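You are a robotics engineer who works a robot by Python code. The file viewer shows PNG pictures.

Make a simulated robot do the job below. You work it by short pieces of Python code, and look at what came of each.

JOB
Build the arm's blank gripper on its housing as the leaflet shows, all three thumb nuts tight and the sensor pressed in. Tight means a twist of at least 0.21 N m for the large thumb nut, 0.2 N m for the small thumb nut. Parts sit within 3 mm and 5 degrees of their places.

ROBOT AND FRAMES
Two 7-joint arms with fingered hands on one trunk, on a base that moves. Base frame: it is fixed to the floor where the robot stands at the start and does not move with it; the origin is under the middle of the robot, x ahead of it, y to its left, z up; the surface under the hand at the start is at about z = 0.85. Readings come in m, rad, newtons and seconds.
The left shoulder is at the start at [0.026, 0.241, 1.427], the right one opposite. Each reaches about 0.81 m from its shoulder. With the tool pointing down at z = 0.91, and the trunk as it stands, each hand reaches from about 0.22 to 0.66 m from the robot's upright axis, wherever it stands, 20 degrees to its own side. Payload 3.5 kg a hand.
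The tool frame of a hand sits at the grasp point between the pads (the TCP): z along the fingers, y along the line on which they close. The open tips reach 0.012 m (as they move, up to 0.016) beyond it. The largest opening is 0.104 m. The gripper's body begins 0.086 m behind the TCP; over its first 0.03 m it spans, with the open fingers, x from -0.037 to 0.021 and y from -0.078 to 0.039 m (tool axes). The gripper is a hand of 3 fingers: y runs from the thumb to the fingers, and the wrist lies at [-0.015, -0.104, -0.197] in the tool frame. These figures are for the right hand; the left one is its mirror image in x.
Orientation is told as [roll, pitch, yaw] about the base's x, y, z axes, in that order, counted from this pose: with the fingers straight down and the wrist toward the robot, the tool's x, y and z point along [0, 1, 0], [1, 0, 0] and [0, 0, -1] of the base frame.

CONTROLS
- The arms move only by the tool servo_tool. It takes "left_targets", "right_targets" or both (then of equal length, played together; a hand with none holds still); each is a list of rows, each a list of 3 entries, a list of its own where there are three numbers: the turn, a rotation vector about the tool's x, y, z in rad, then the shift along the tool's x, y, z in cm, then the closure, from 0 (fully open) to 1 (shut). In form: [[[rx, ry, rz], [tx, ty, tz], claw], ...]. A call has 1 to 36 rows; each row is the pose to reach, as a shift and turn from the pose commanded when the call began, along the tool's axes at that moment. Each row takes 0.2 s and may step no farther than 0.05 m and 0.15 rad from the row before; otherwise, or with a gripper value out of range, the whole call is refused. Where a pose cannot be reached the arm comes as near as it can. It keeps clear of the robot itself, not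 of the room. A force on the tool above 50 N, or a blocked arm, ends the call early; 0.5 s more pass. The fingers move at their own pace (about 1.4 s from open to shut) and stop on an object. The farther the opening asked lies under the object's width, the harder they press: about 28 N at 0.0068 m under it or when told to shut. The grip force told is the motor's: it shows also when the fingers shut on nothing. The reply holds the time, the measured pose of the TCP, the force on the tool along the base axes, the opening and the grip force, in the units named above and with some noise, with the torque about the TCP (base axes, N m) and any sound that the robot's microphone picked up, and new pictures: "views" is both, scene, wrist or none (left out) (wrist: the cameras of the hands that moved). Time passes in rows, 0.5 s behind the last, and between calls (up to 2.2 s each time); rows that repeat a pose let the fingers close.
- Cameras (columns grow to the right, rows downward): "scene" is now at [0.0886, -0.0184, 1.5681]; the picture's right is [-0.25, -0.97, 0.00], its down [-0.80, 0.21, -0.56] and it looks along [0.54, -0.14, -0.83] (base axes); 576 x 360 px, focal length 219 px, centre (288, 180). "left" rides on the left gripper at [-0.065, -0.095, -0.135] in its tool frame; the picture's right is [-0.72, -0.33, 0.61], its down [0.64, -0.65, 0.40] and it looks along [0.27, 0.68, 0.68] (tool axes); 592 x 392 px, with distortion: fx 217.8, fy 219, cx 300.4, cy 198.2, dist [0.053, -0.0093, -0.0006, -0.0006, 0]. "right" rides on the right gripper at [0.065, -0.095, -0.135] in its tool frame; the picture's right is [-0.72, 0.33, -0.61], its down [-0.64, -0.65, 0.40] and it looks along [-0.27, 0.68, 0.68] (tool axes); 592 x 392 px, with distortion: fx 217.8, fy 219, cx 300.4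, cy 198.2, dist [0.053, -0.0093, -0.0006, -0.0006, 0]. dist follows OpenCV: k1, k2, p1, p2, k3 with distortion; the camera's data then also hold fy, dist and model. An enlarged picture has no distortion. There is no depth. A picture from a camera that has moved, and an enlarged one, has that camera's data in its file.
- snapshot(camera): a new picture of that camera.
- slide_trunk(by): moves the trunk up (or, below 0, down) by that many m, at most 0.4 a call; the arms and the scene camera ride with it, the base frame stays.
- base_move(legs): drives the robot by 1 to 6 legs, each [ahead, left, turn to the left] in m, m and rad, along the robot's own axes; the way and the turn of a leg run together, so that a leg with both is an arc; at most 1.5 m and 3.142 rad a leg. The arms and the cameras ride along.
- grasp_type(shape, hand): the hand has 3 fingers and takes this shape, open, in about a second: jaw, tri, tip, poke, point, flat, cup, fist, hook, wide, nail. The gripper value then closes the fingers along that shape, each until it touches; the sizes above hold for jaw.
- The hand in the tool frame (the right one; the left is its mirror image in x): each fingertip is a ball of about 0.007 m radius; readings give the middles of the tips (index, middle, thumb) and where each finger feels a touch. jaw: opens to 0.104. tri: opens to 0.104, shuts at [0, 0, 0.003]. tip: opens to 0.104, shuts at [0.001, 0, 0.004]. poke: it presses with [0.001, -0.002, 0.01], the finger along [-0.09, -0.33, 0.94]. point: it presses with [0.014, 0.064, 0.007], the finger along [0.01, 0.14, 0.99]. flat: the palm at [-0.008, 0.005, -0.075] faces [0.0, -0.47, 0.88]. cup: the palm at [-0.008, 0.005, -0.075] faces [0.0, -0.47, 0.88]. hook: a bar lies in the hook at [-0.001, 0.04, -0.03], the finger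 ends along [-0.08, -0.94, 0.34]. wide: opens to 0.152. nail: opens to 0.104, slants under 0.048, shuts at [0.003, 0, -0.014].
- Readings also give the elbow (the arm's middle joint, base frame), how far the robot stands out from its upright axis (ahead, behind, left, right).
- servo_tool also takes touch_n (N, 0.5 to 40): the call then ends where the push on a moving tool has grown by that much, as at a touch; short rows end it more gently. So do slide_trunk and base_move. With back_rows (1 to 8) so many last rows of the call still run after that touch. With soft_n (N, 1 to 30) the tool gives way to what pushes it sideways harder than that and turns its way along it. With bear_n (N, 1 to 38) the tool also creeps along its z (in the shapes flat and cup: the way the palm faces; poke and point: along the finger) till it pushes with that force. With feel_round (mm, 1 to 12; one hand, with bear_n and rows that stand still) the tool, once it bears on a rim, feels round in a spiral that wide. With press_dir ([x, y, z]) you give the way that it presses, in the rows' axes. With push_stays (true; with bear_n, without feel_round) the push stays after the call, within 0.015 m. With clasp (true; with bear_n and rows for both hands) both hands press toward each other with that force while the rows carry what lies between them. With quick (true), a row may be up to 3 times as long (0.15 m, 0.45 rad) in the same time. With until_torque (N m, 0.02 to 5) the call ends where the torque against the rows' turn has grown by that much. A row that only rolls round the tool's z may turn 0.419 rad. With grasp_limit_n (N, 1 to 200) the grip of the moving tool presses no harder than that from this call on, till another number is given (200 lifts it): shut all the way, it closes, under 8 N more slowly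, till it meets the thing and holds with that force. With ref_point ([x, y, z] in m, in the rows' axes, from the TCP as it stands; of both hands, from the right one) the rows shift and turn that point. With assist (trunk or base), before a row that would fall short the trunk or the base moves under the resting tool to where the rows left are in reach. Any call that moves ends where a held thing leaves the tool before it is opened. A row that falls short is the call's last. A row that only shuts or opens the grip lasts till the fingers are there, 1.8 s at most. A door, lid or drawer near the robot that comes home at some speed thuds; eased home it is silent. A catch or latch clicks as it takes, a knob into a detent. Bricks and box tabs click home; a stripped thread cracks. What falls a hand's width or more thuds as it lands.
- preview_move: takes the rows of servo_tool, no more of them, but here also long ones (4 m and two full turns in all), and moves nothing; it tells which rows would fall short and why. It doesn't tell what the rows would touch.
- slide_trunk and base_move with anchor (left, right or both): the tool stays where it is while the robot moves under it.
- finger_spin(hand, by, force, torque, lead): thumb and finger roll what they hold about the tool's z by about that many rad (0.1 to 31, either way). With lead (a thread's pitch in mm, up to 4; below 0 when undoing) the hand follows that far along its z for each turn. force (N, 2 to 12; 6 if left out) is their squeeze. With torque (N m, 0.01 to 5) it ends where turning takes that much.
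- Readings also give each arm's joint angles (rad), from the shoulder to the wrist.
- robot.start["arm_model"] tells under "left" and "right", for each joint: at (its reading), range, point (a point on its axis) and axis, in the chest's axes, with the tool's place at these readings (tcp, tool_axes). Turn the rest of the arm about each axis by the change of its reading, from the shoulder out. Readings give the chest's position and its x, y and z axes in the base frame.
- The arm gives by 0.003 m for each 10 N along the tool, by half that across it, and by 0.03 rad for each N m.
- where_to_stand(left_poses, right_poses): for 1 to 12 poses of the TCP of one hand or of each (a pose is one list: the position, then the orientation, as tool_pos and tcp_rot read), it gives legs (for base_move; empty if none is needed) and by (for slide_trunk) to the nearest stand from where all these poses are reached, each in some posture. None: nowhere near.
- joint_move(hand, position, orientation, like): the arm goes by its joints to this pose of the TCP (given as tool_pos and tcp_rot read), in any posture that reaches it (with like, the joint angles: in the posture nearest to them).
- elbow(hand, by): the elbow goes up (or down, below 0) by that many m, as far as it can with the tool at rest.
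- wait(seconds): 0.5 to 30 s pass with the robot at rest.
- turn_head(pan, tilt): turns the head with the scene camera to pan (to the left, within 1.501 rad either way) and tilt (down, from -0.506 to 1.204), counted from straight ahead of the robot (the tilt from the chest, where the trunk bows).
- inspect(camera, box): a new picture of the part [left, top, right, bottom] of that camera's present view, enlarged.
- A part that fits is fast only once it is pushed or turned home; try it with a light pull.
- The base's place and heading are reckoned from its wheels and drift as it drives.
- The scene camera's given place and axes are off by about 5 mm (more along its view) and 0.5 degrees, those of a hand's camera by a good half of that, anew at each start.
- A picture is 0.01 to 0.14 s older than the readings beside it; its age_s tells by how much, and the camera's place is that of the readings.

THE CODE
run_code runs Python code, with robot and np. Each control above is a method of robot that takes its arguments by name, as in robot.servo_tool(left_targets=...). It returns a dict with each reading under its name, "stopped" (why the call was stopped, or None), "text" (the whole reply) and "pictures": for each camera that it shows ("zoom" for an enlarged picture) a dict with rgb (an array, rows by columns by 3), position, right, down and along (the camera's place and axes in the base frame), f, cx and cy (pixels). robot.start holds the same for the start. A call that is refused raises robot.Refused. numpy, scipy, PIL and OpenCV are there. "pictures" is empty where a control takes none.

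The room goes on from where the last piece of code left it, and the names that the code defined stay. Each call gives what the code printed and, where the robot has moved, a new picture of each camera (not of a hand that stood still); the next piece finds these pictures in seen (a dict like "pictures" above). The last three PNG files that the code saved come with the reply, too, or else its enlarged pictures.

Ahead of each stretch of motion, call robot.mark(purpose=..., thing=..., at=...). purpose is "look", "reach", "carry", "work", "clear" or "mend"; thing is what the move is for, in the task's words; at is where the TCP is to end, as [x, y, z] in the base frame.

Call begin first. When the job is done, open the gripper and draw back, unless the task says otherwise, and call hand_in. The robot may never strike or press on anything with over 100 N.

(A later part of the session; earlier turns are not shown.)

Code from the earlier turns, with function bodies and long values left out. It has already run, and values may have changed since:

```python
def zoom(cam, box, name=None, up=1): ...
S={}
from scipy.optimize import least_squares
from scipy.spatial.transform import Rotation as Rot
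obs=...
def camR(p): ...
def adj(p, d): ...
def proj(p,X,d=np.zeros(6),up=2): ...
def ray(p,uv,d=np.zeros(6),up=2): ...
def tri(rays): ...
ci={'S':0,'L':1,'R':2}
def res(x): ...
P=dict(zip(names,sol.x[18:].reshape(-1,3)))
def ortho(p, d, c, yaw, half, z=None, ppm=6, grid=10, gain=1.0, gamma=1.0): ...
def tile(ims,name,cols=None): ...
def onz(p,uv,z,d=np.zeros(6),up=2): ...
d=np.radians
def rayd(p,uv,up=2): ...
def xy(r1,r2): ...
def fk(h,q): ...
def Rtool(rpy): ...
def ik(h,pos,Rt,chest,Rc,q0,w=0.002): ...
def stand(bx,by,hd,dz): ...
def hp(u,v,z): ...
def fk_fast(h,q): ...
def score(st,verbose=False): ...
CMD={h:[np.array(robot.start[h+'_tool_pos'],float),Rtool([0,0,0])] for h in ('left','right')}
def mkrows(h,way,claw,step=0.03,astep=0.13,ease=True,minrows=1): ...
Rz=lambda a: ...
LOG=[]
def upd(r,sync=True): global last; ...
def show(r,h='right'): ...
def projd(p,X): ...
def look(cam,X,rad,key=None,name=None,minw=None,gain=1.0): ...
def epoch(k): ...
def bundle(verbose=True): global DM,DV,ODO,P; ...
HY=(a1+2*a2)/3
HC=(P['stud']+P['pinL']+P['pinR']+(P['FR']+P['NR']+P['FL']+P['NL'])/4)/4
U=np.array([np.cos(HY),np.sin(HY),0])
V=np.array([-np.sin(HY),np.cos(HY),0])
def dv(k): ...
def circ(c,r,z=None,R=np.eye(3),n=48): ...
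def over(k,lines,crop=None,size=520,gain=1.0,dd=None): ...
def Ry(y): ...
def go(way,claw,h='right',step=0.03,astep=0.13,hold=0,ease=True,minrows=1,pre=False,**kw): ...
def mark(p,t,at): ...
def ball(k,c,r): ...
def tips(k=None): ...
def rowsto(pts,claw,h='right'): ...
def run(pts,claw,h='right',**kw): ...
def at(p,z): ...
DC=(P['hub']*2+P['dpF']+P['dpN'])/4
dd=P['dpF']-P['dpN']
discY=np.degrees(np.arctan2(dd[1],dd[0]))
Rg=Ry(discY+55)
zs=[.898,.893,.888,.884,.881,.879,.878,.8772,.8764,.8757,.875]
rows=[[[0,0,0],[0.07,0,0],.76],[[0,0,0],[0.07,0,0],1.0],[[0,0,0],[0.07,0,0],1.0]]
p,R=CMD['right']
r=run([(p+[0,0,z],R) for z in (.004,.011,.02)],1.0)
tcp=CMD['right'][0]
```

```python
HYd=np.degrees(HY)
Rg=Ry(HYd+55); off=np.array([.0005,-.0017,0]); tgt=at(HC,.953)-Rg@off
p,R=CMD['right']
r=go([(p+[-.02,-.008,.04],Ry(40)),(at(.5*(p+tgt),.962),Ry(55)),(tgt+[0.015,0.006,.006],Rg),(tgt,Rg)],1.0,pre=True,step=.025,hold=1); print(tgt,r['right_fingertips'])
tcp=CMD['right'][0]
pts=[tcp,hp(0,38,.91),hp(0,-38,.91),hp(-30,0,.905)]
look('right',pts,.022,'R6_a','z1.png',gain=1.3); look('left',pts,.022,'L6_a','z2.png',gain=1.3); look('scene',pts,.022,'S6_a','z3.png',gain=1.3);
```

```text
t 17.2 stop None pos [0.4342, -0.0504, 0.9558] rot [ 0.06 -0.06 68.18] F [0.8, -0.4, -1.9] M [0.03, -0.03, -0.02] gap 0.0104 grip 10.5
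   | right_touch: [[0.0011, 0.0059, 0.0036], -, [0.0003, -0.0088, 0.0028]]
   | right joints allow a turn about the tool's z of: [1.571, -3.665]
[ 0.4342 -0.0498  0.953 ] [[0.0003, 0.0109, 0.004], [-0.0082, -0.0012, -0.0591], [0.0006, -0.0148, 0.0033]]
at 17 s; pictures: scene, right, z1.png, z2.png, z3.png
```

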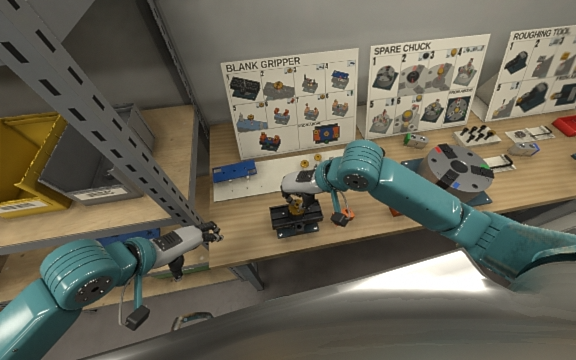

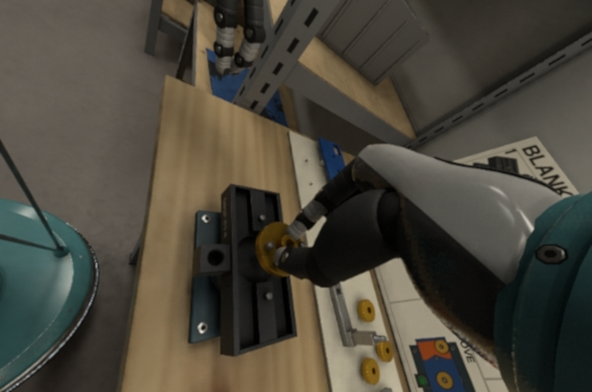

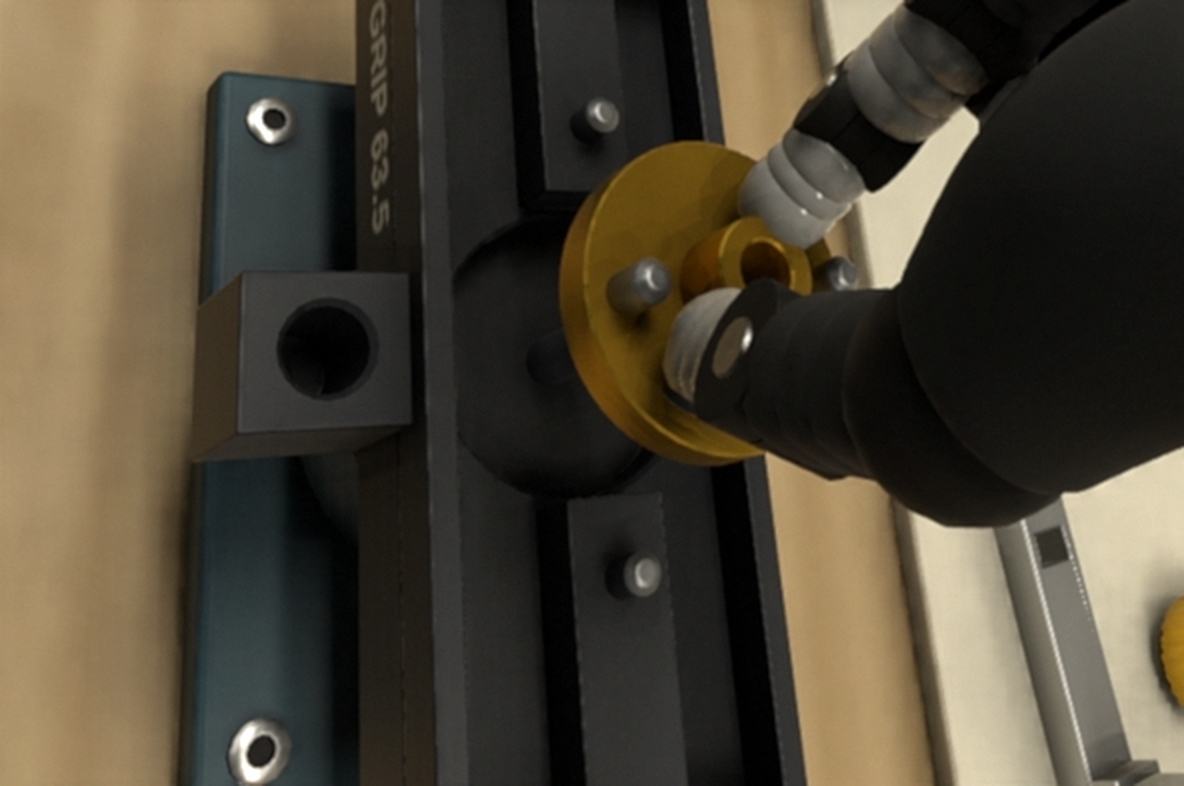

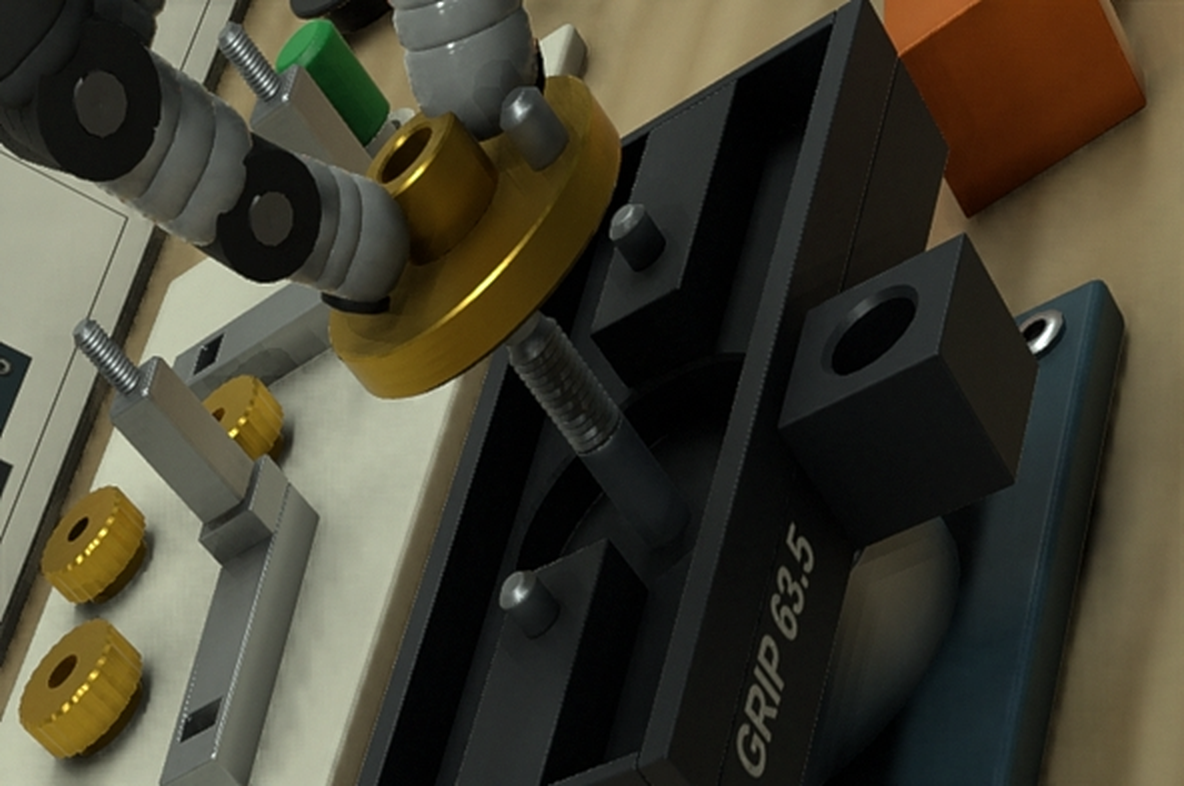

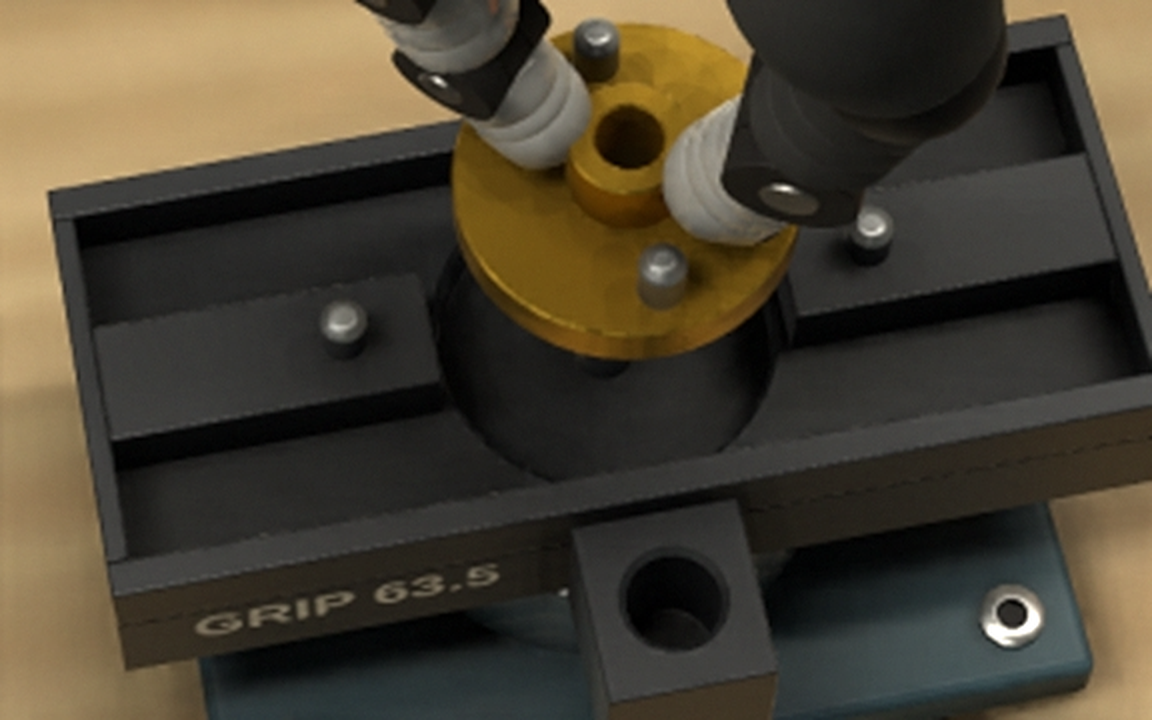

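```python
def reg(k,o,sig=(.0015,.0006)):
    X=np.array([P[n] for n in o]); uv=np.array(list(o.values()),float); D=DM[ci[k[0]]]
    f=lambda e:np.r_[((proj(S[k],X,D+e)-uv)/1.5).ravel(),e/np.array([sig[0]]*3+[sig[1]]*3)]
    s=least_squares(f,np.zeros(6),x_scale=.001,loss='soft_l1'); DV[k.split('_')[0]]=D+s.x
    print(k,'e',s.x,'res',np.round(np.linalg.norm(np.atleast_2d(proj(S[k],X,D+s.x)-uv),axis=1),1))
def trip(**kw):
    X=tri([ray(S[k],uv,dv(k)) for k,uv in kw.items()]); return X,[round(float(np.linalg.norm(proj(S[k],X,dv(k))-uv)),1) for k,uv in kw.items()]
def hc(X): X=np.array(X); return np.round(np.array([(X-HC)@U*1000,(X-HC)@V*1000,X[2]*1000]),2)
obs['R6_a']=dict(pinL=(602,113),pinR=(646,573),sock=(328,348),scrL=(273,119),scrR=(260,751),s1h=(1052,547))
obs['L6_a']=dict(pinL=(519,586),pinR=(627,217),sock=(870,329),s1=(86,329),s2=(231,32),nutA=(77,528),nutL=(63,671))
obs['S6_a']=dict(FL=(47,191),FR=(1065,14),NL=(112,598),pinL=(343,320),pinR=(872,223),sock=(674,599),scrR=(1011,613))
bundle(False); print(DM); print({k:DV[k]-DM[ci[k[0]]] for k in DV})
def sethousing():
    global HY,HC,U,V,HYd
    dd=P['pinR']-P['pinL']; a1=np.arctan2(dd[0],-dd[1]); dd=P['FR']+P['NR']-P['FL']-P['NL']; a2=np.arctan2(dd[0],-dd[1])
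    HY=(a1+a2)/2; HYd=np.degrees(HY); HC=(P['stud']+P['pinL']+P['pinR']+(P['FR']+P['NR']+P['FL']+P['NL'])/4)/4
    U=np.array([np.cos(HY),np.sin(HY),0]); V=np.array([-np.sin(HY),np.cos(HY),0]); print(HC,np.degrees([a1,a2]))
sethousing()
for n in ['stud','pinL','pinR','sock','FL','FR','NL','NR']: print(n,hc(P[n]))
h_,e=trip(R6_a=(765,263),L6_a=(408,153),S6_a=(629,137)); print('hub',hc(h_),e)
n_,e=trip(R6_a=(652,276),L6_a=(519,101),S6_a=(663,262)); print('N',hc(n_),e)
f_,e=trip(R6_a=(844,270),S6_a=(597,38)); print('F',hc(f_),e)
print(np.degrees(np.arctan2((f_-n_)@V,(f_-n_)@U)))
L=[circ(h_,7.7),circ(h_,21.7,h_[2]-.0103),circ(h_,21.7,h_[2]-.0173)]
tile([over(k,L,size=450) for k in ['R6_a','L6_a','S6_a']],'z1.png')
```

```text
[[-0.0058 -0.0031  0.0009 -0.0015  0.0018 -0.0003]
 [ 0.0017 -0.0007 -0.0037 -0.0002  0.0013 -0.002 ]
 [-0.0015  0.0025  0.0014 -0.      0.0006  0.0002]]
{'L': array([0.0001, 0.0005, 0.0006, 0.0001, 0.0001, 0.    ]), 'L1': array([-0.0001, -0.0019, -0.0009, -0.    ,  0.    , -0.0001]), 'L2': array([-0.0002,  0.0005,  0.0001,  0.0001,  0.    ,  0.    ]), 'L6': array([ 0.0003, -0.0001, -0.0002, -0.0002, -0.0001, -0.    ]), 'R': array([ 0.0003,  0.0004, -0.0002,  0.    , -0.    , -0.    ]), 'R1': array([-0.0008, -0.0002,  0.0003,  0.    ,  0.0001, -0.0001]), 'R2': array([ 0.0005,  0.    , -0.    ,  0.    , -0.0002, -0.    ]), 'R6': array([-0.0002, -0.0001,  0.    , -0.0001,  0.0002,  0.0001]), 'S': array([ 0.    , -0.0003, -0.0002, -0.    , -0.0001, -0.    ]), 'S1': array([-0.0001,  0.0001,  0.    ,  0.    ,  0.0001, -0.0001]), 'S6': array([-0.0001,  0.0001,  0.0003, -0.    ,  0.    ,  0.0002])}
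[ 0.4325 -0.0515  0.9164] [13.5191 13.5099]
stud [  0.07   0.04 926.7 ]
pinL [ -0.01  34.99 915.09]
pinR [ -0.01 -35.05 915.32]
sock [-40.99   0.11 904.7 ]
FL [ 28.73  69.75 908.53]
FR [ 28.55 -69.84 908.37]
NL [-28.81  69.91 908.42]
NR [-28.66 -69.73 908.4 ]
hub [ -0.49  -0.93 953.48] [3.3, 1.9, 3.9]
N [-16.59  -1.98 951.02] [1.6, 0.7, 2.0]
F [ 14.79  -0.7  951.63] [0.0, 0.0]
2.3198717398999484
at 17 s; pictures: z1.png
```

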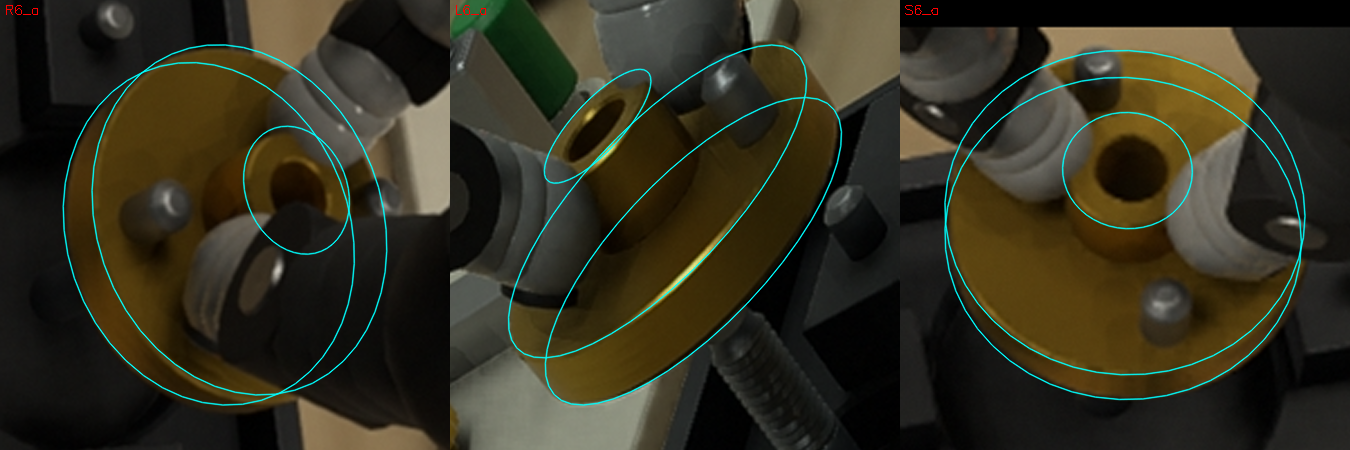

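```python
p,R=CMD['right']; 
cen=hp(-.8,-1.3,.9362); inhand=R.T@(cen-p); print(inhand)
Rg=Rz(d(-2.3))@R
def tp(z,du=0,dv_=0): return hp(du,dv_,z)-Rg@inhand
print(tp(.93))
r=run([(tp(z),Rg) for z in (.934,.931,.929,.9275,.926,.9245,.923,.9215,.920)],1.0,touch_n=3)
p,R=CMD['right']; print(hc(p+R@inhand))
```

```text
[ 0.0011 -0.0032  0.0196]
[ 0.4348 -0.049   0.9496]
t 19.5 stop None pos [0.4343, -0.0479, 0.9368] rot [ 0.06  0.11 65.89] F [-0.4, 0.0, -0.6] M [0.02, 0.02, 0.02] gap 0.0104 grip 10.2
   | right_touch: [[0.0012, 0.0065, 0.0035], -, [-0.0001, -0.0093, 0.0028]]
   | right joints allow a turn about the tool's z of: [1.571, -3.84]
[ -0.23   1.17 917.21]
at 20 s; pictures: scene, right
```

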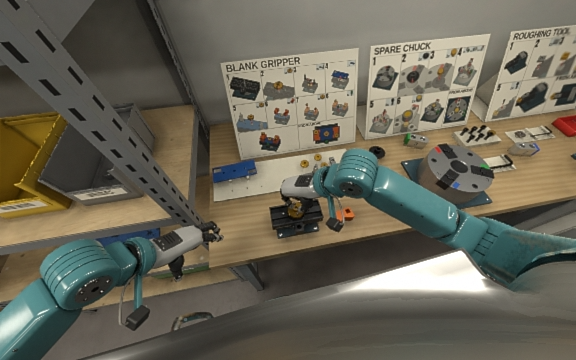

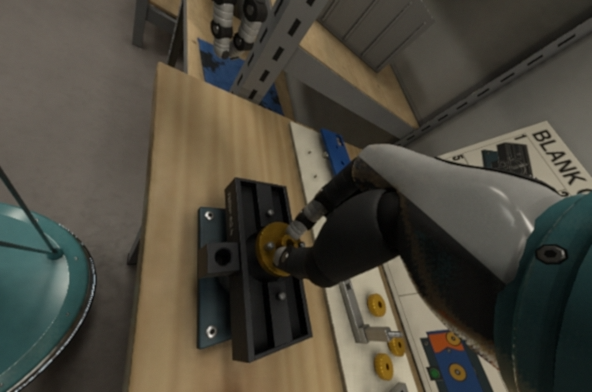

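```python
r=run([(tp(z,0,.3),Rg) for z in (.913,.908,.904,.901,.8985,.8965,.895,.8935,.892,.891,.890,.889)],1.0,touch_n=4)
p,R=CMD['right']; print(hc(p+R@inhand))
tcp=CMD['right'][0]
pts=[tcp,hp(0,38,.91),hp(0,-38,.91),hp(-30,0,.905)]
look('right',pts,.022,'R7_a','z1.png',gain=1.3); look('left',pts,.022,'L7_a','z2.png',gain=1.3); look('scene',pts,.022,'S7_a','z3.png',gain=1.3);
```

```text
t 22.2 stop None pos [0.4346, -0.0512, 0.9102] rot [ 0.06  0.   65.89] F [0.0, -0.5, 0.9] M [0.03, -0.01, -0.03] gap 0.0083 grip 10.1
   | right_touch: [[0.0013, 0.0069, 0.0045], -, [0.0008, -0.0097, 0.0028]]
   | right joints allow a turn about the tool's z of: [1.396, -3.665]
[ -0.69  -2.08 890.6 ]
at 22 s; pictures: scene, right, z1.png, z2.png, z3.png
```

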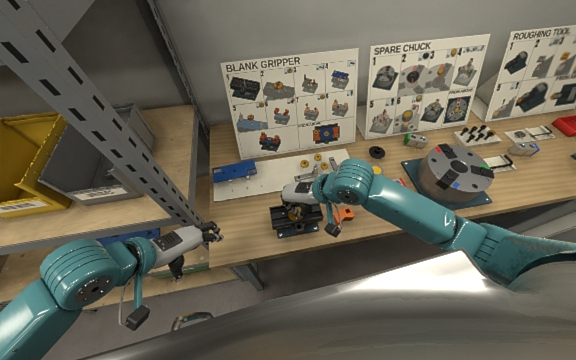

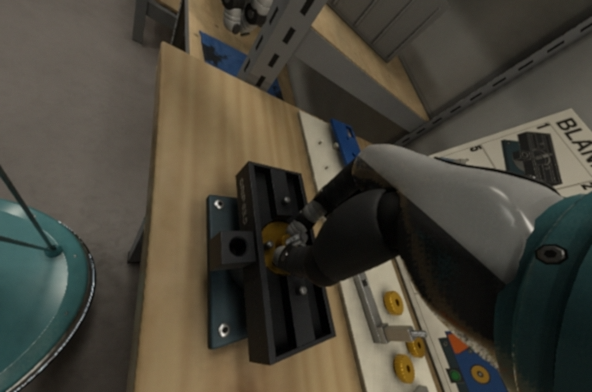

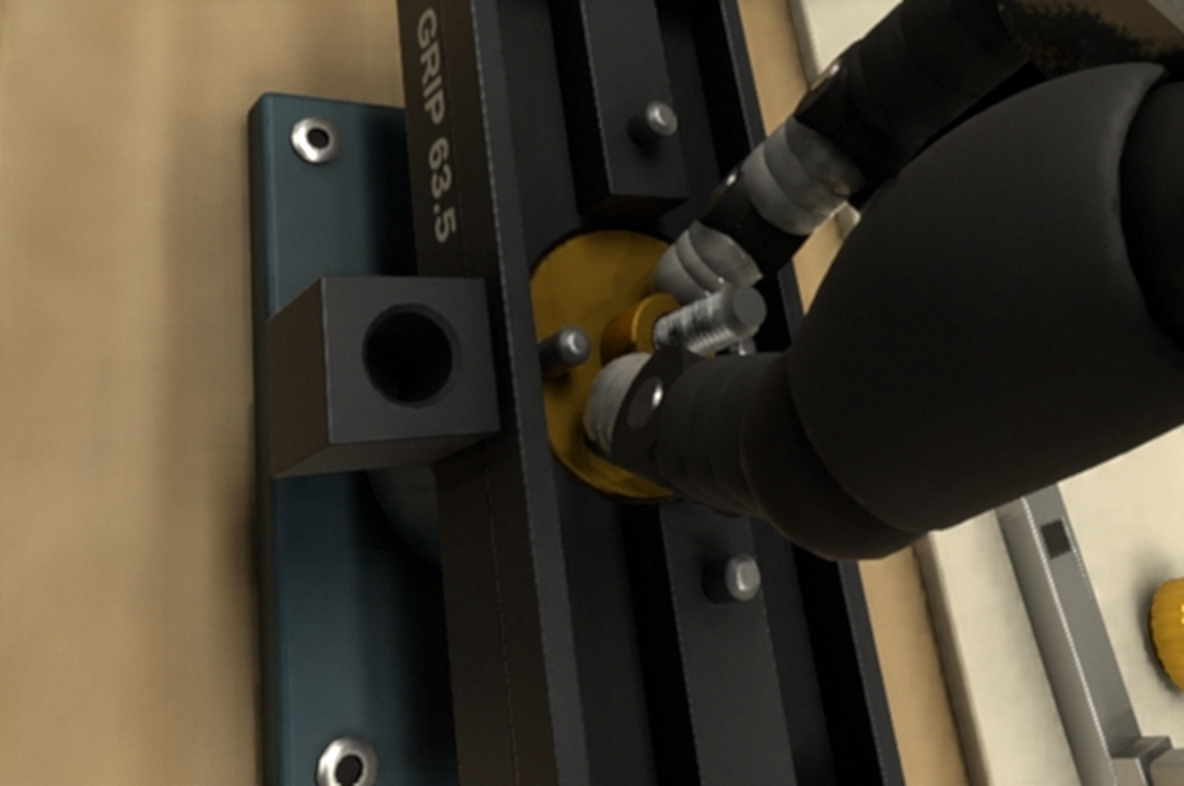

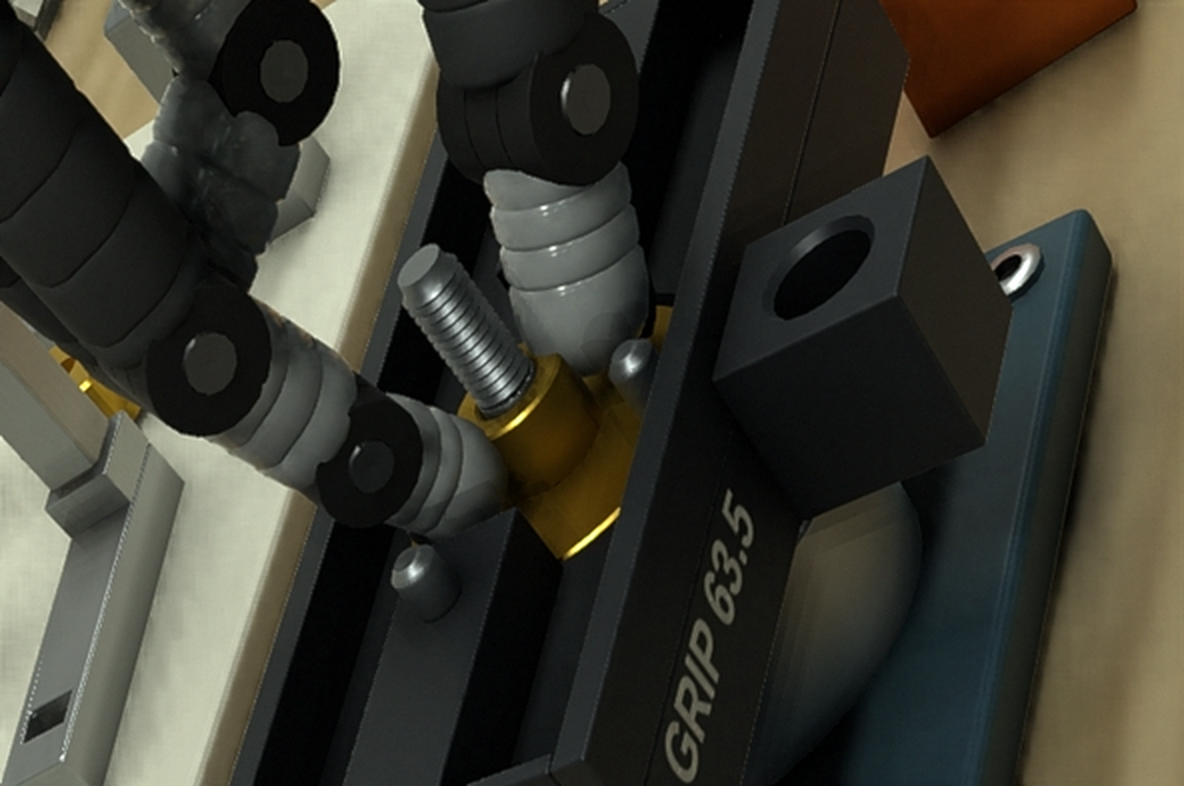

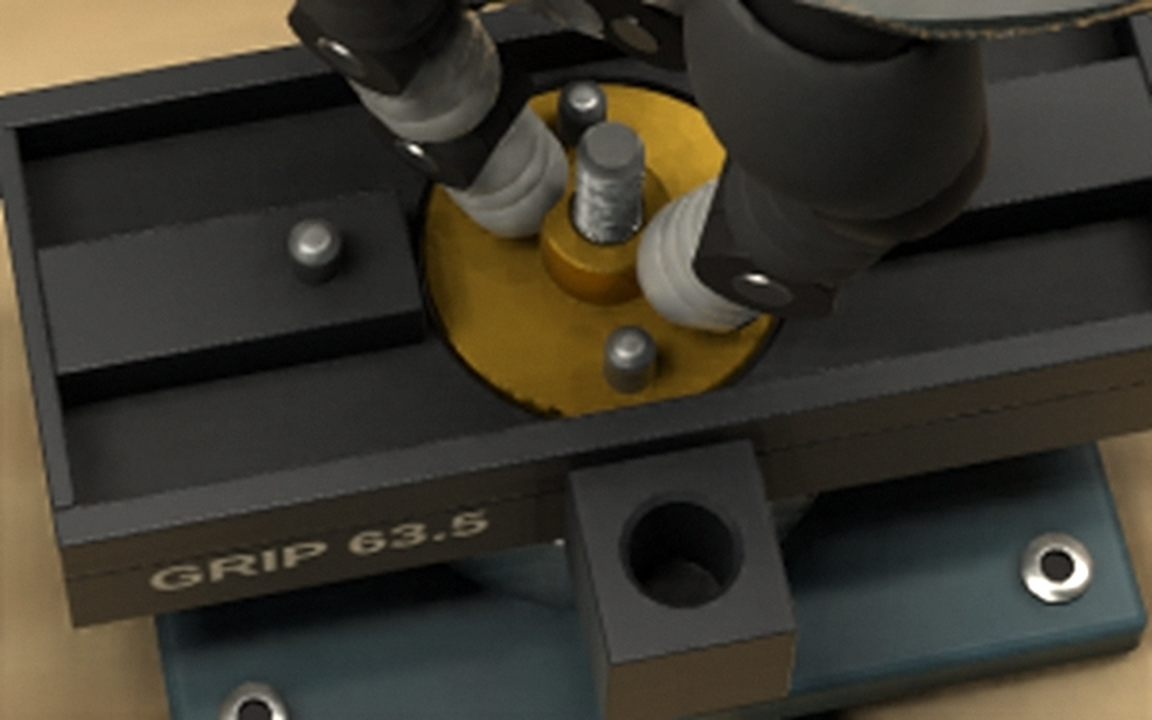

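```python
reg('S7_a',dict(stud=(611,149),pinL=(315,236),sock=(683,549),scrR=(1056,565),NL=(62,547)))
reg('R7_a',dict(pinL=(661,118),pinR=(743,575),stud=(745,311),sock=(412,356),scrL=(317,138),scrR=(348,768),s1h=(1056,538)))
reg('L7_a',dict(stud=(421,267),pinL=(410,562),sock=(819,266),s1h=(48,716)))
n_,e=trip(S7_a=(630,343),R7_a=(575,346),L7_a=(627,352)); print(hc(n_),e)
f_=onz(S['S7_a'],(584,98),n_[2],dv('S7_a')); print(hc(f_), np.degrees(np.arctan2((f_-n_)@V,(f_-n_)@U)))
for l in LOG[-7:]: print(l['t'],l['right_joint angles'],l['right_tool_pos'],l['chest position'])
```

```text
S7_a e [-0.0001 -0.0002 -0.     -0.0001 -0.     -0.0001] res [5.8 4.4 1.6 0.3 1.7]
R7_a e [-0.     -0.0007  0.0005 -0.     -0.0017 -0.0009] res [0.2 1.4 4.5 1.3 0.5 1.  1. ]
L7_a e [ 0.0003 -0.     -0.0001 -0.0001 -0.0001  0.0001] res [1.8 1.8 1.2 0.5]
[-15.83   0.51 905.78] [2.3, 1.6, 1.0]
[ 16.43  -0.62 905.78] -1.9932600470562365
9.2 [0.517, 0.199, -0.641, 1.587, 0.213, -1.232, 0.358] [0.5837, 0.0157, 0.9031] [0.0896, -0.0515, 1.3133]
12.2 [0.485, 0.197, -0.646, 1.527, 0.194, -1.136, 0.354] [0.5851, 0.0151, 0.8779] [0.0895, -0.0514, 1.3133]
13.9 [0.485, 0.195, -0.648, 1.529, 0.19, -1.138, 0.358] [0.5841, 0.0167, 0.8784] [0.0896, -0.0514, 1.3133]
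14.9 [0.527, 0.236, -0.693, 1.581, 0.227, -1.189, 0.41] [0.5838, 0.0174, 0.8967] [0.0896, -0.0514, 1.3134]
17.2 [0.325, 0.616, -0.686, 2.239, 0.654, -1.306, 0.072] [0.4342, -0.0504, 0.9558] [0.0898, -0.0514, 1.3134]
19.5 [0.288, 0.6, -0.702, 2.206, 0.59, -1.264, 0.089] [0.4343, -0.0479, 0.9368] [0.0897, -0.0514, 1.3134]
22.2 [0.25, 0.6, -0.719, 2.142, 0.56, -1.178, 0.058] [0.4346, -0.0512, 0.9102] [0.0895, -0.0514, 1.3134]
at 22 s; pictures: none, as the robot has not moved
```

```python
p,R=CMD['right']; piv=at(HC,p[2])
def turn_about(p,R,piv,a): return (piv+Rz(a)@(p-piv),Rz(a)@R)
p1,R1=turn_about(p,R,piv,d(1.8))
r=run([(p1,R1),(p1,R1)],1.0)
mark('clear','cam disc',at(p1,.95))
p,R=CMD['right']
r=run([(p,R),(p+[0,0,.004],R),(p+[0,0,.012],R),(p+[0,0,.026],R),(p+[0,0,.04],R)],[.80,.80,.80,.79,.76]); print(r['right_fingertips'])
pts=[hp(0,38,.91),hp(0,-38,.91),hp(-30,0,.905)]
look('right',pts,.022,'R8_a','z1.png',gain=1.3); look('left',pts,.022,'L8_a',None,gain=1.3); look('scene',pts,.022,'S8_a','z2.png',gain=1.3);
def box_lines(x0,x1,y0,y1,z0,z1):
    c=lambda z:np.array([[x0,y0,z],[x1,y0,z],[x1,y1,z],[x0,y1,z],[x0,y0,z]],float)
    return [c(z0),c(z1)]+[np.array([[x,y,z0],[x,y,z1]],float) for x in(x0,x1) for y in(y0,y1)]
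def place(lines,o,R): return [np.array(o)+(l/1000)@R.T for l in lines]
SL=box_lines(-7.6,67.4,-7.5,7.5,0,9.5)+box_lines(-7.5,7.5,-7.5,7.5,9.5,16.5)[1:2]+box_lines(-5.8,5.8,-5.8,5.8,16.5,47)[1:]+box_lines(50.2,57.8,-5.2,5.2,9.5,9.5)[:1]+[circ([0,0,0],2400)+[0,0,60.3]]
SLP={}
for s in('s1','s2'):
    dd=P[s+'h']-P[s]; SLP[s]=(at(P[s],.8576),np.arctan2(dd[1],dd[0])); print(P[s],P[s+'h'],np.degrees(SLP[s][1]),np.linalg.norm(dd[:2]))
tile([over(k,place(SL,SLP[s][0],Rz(SLP[s][1])),size=450) for s in('s1','s2') for k in ['S1_mat','L1_mat','R1_mat']],'z3.png',3)
```

```text
t 23.0 stop None pos [0.4349, -0.051, 0.9102] rot [ 0.17 -0.29 67.67] F [-0.7, 0.1, 0.4] M [0.05, -0.01, 0.0] gap 0.0094 grip 9.7
   | right_touch: [[0.0011, 0.0069, 0.0053], -, [0.0015, -0.0092, 0.0029]]
   | right joints allow a turn about the tool's z of: [1.396, -3.665]
t 25.3 stop None pos [0.4352, -0.0498, 0.9505] rot [ 0.17 -0.29 67.67] F [0.3, -1.3, -0.2] M [0.04, 0.0, -0.01] gap 0.025 grip 0.0
   | right joints allow a turn about the tool's z of: [1.571, -3.665]
[[-0.0004, 0.0204, 0.0035], [-0.0077, -0.0049, -0.0482], [0.0002, -0.0196, 0.0031]]
[ 0.5919 -0.1104  0.9179] [ 0.5755 -0.0592  0.8678] 107.82551447568247 0.053747754073245675
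[ 0.5986 -0.1864  0.9181] [ 0.6512 -0.1717  0.8684] 15.665935522844617 0.05453720350101872
at 25 s; pictures: scene, right, z1.png, z2.png, z3.png
```

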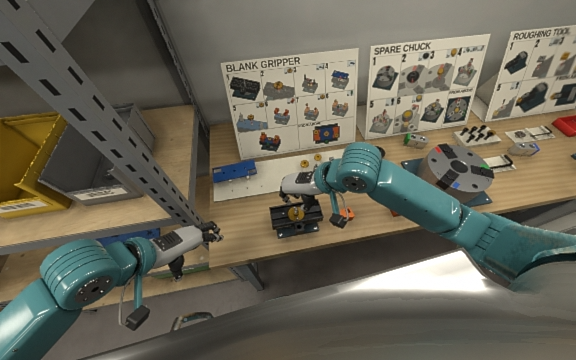

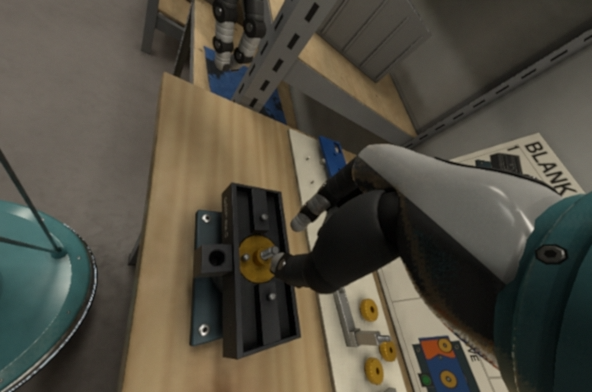

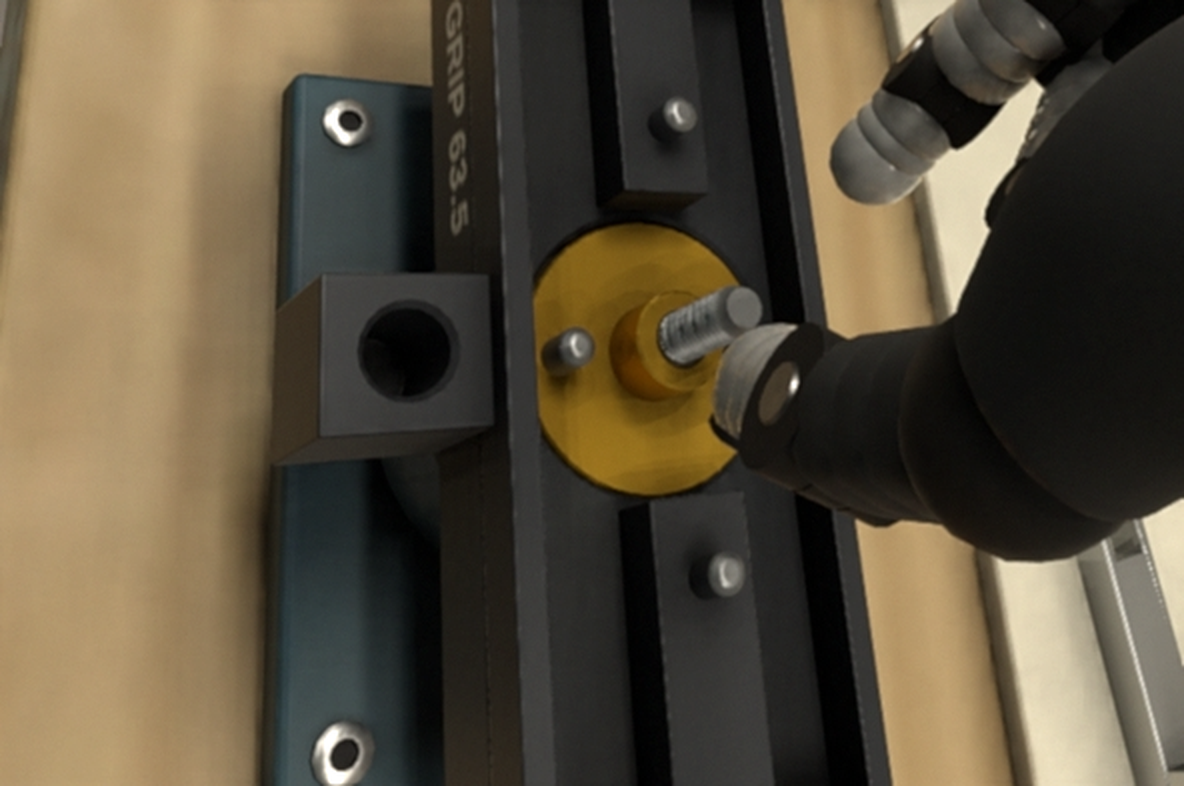

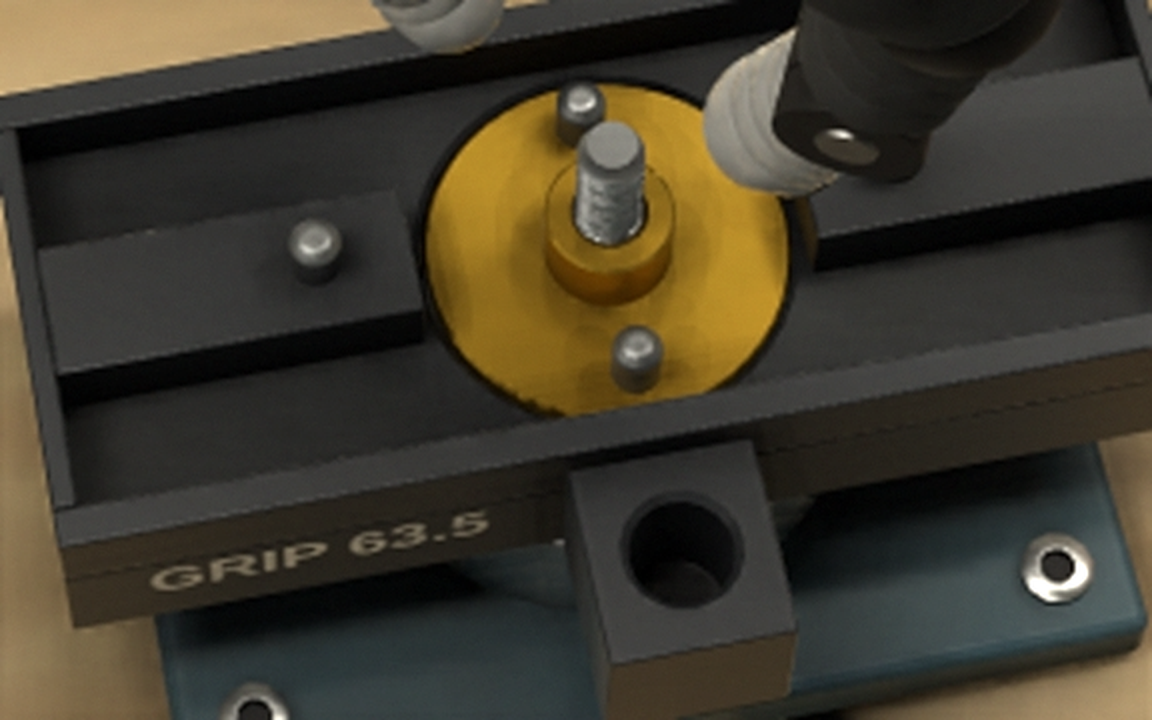

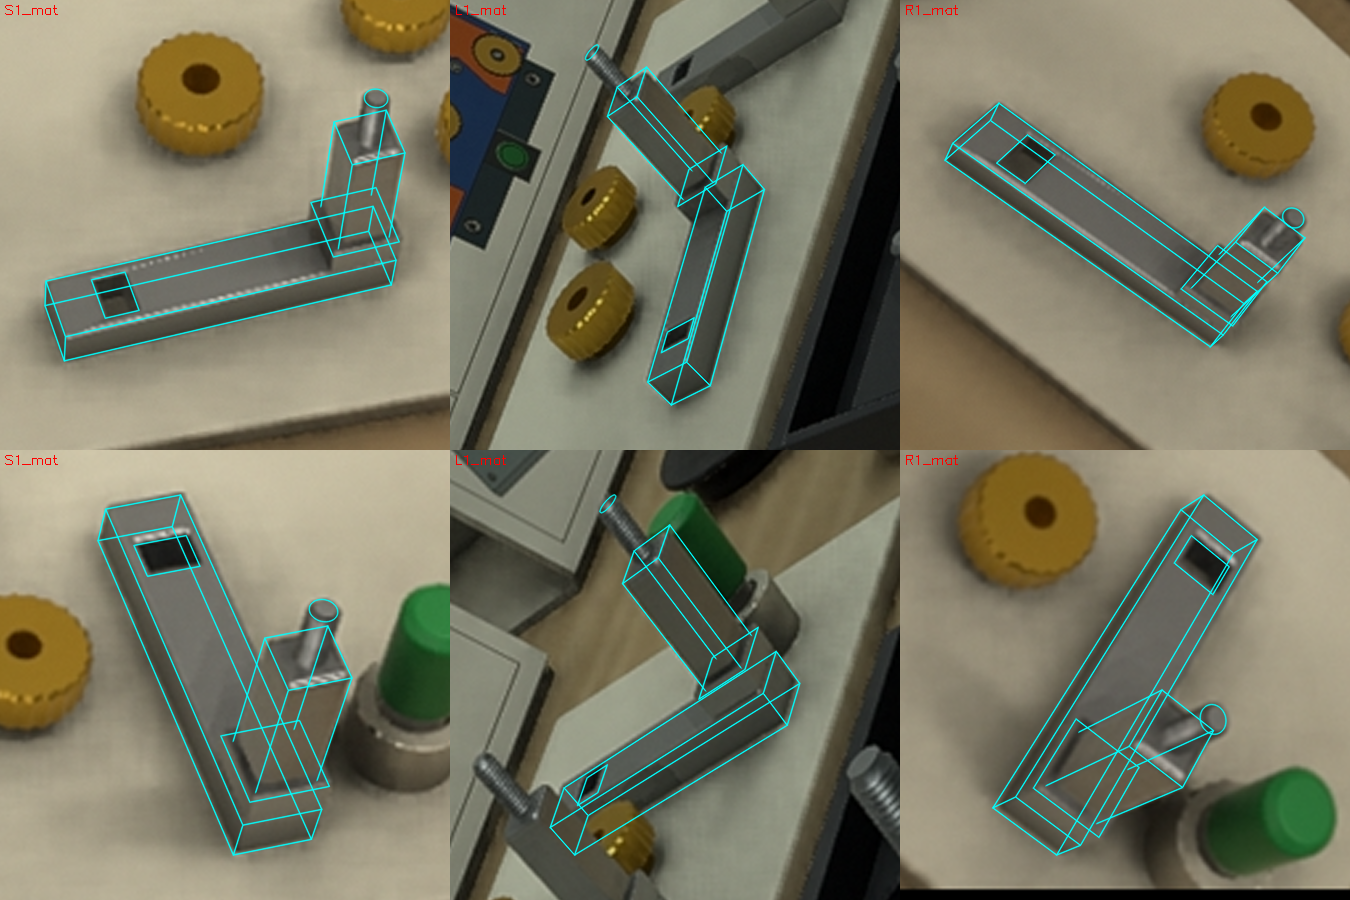

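```python
reg('S8_a',dict(stud=(611,146),pinL=(315,236),sock=(683,549),scrR=(1056,565),NL=(62,547)))
reg('R8_a',dict(pinL=(679,114),pinR=(727,574),stud=(744,307),sock=(408,350),scrL=(349,121),scrR=(345,754)))
n_,e=trip(S8_a=(637,344),R8_a=(577,347)); print(hc(n_),e); f_=onz(S['S8_a'],(582,99),n_[2],dv('S8_a')); print(hc(f_))
o,a=SLP['s1']; Rg=Ry(np.degrees(a)); TOFF=np.array([.0003,-.0012,0])
g=at(o,.892)-Rg@TOFF
mark('reach','first slider',g)
p,R=CMD['right']
r=go([(at(.5*(p+g),.962),Ry(88)),(at(g,.945)+[-.008,.003,0],Rg),(at(g,.93),Rg),(at(g,.905),Rg)],(.76,.72),pre=True,hold=1); print(g,r['right_fingertips'],r['right_joint angles'])
tcp=CMD['right'][0]; pts=[tcp,o,P['s1h'],P['s1']]
look('right',pts,.02,'R9_a','z1.png'); look('left',pts,.02,'L9_a','z2.png'); look('scene',pts,.02,'S9_a','z3.png');
```

```text
S8_a e [-0.0002 -0.0002 -0.0001 -0.0001 -0.     -0.0001] res [3.1 4.3 1.6 0.3 1.8]
R8_a e [-0.0001 -0.0001  0.0008 -0.0001 -0.0001  0.0001] res [1.  0.8 1.6 1.  0.2 2.8]
[-15.49  -0.2  904.48] [0.7, 0.6]
[ 16.95  -0.51 904.48]
t 27.3 stop None pos [0.5933, -0.1072, 0.9037] rot [  0.23   0.23 107.89] F [-0.1, -0.4, 0.4] M [0.01, -0.02, 0.01] gap 0.0273 grip 0.1
   | right joints allow a turn about the tool's z of: [4.363, -1.047]
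[ 0.5918 -0.1092  0.892 ] [[-0.0009, 0.0222, 0.0036], [-0.0097, -0.0039, -0.0471], [-0.0001, -0.0223, 0.0035]] [0.778, 0.545, -0.724, 1.206, 1.433, -1.367, -1.302]
at 27 s; pictures: scene, right, z1.png, z2.png, z3.png
```

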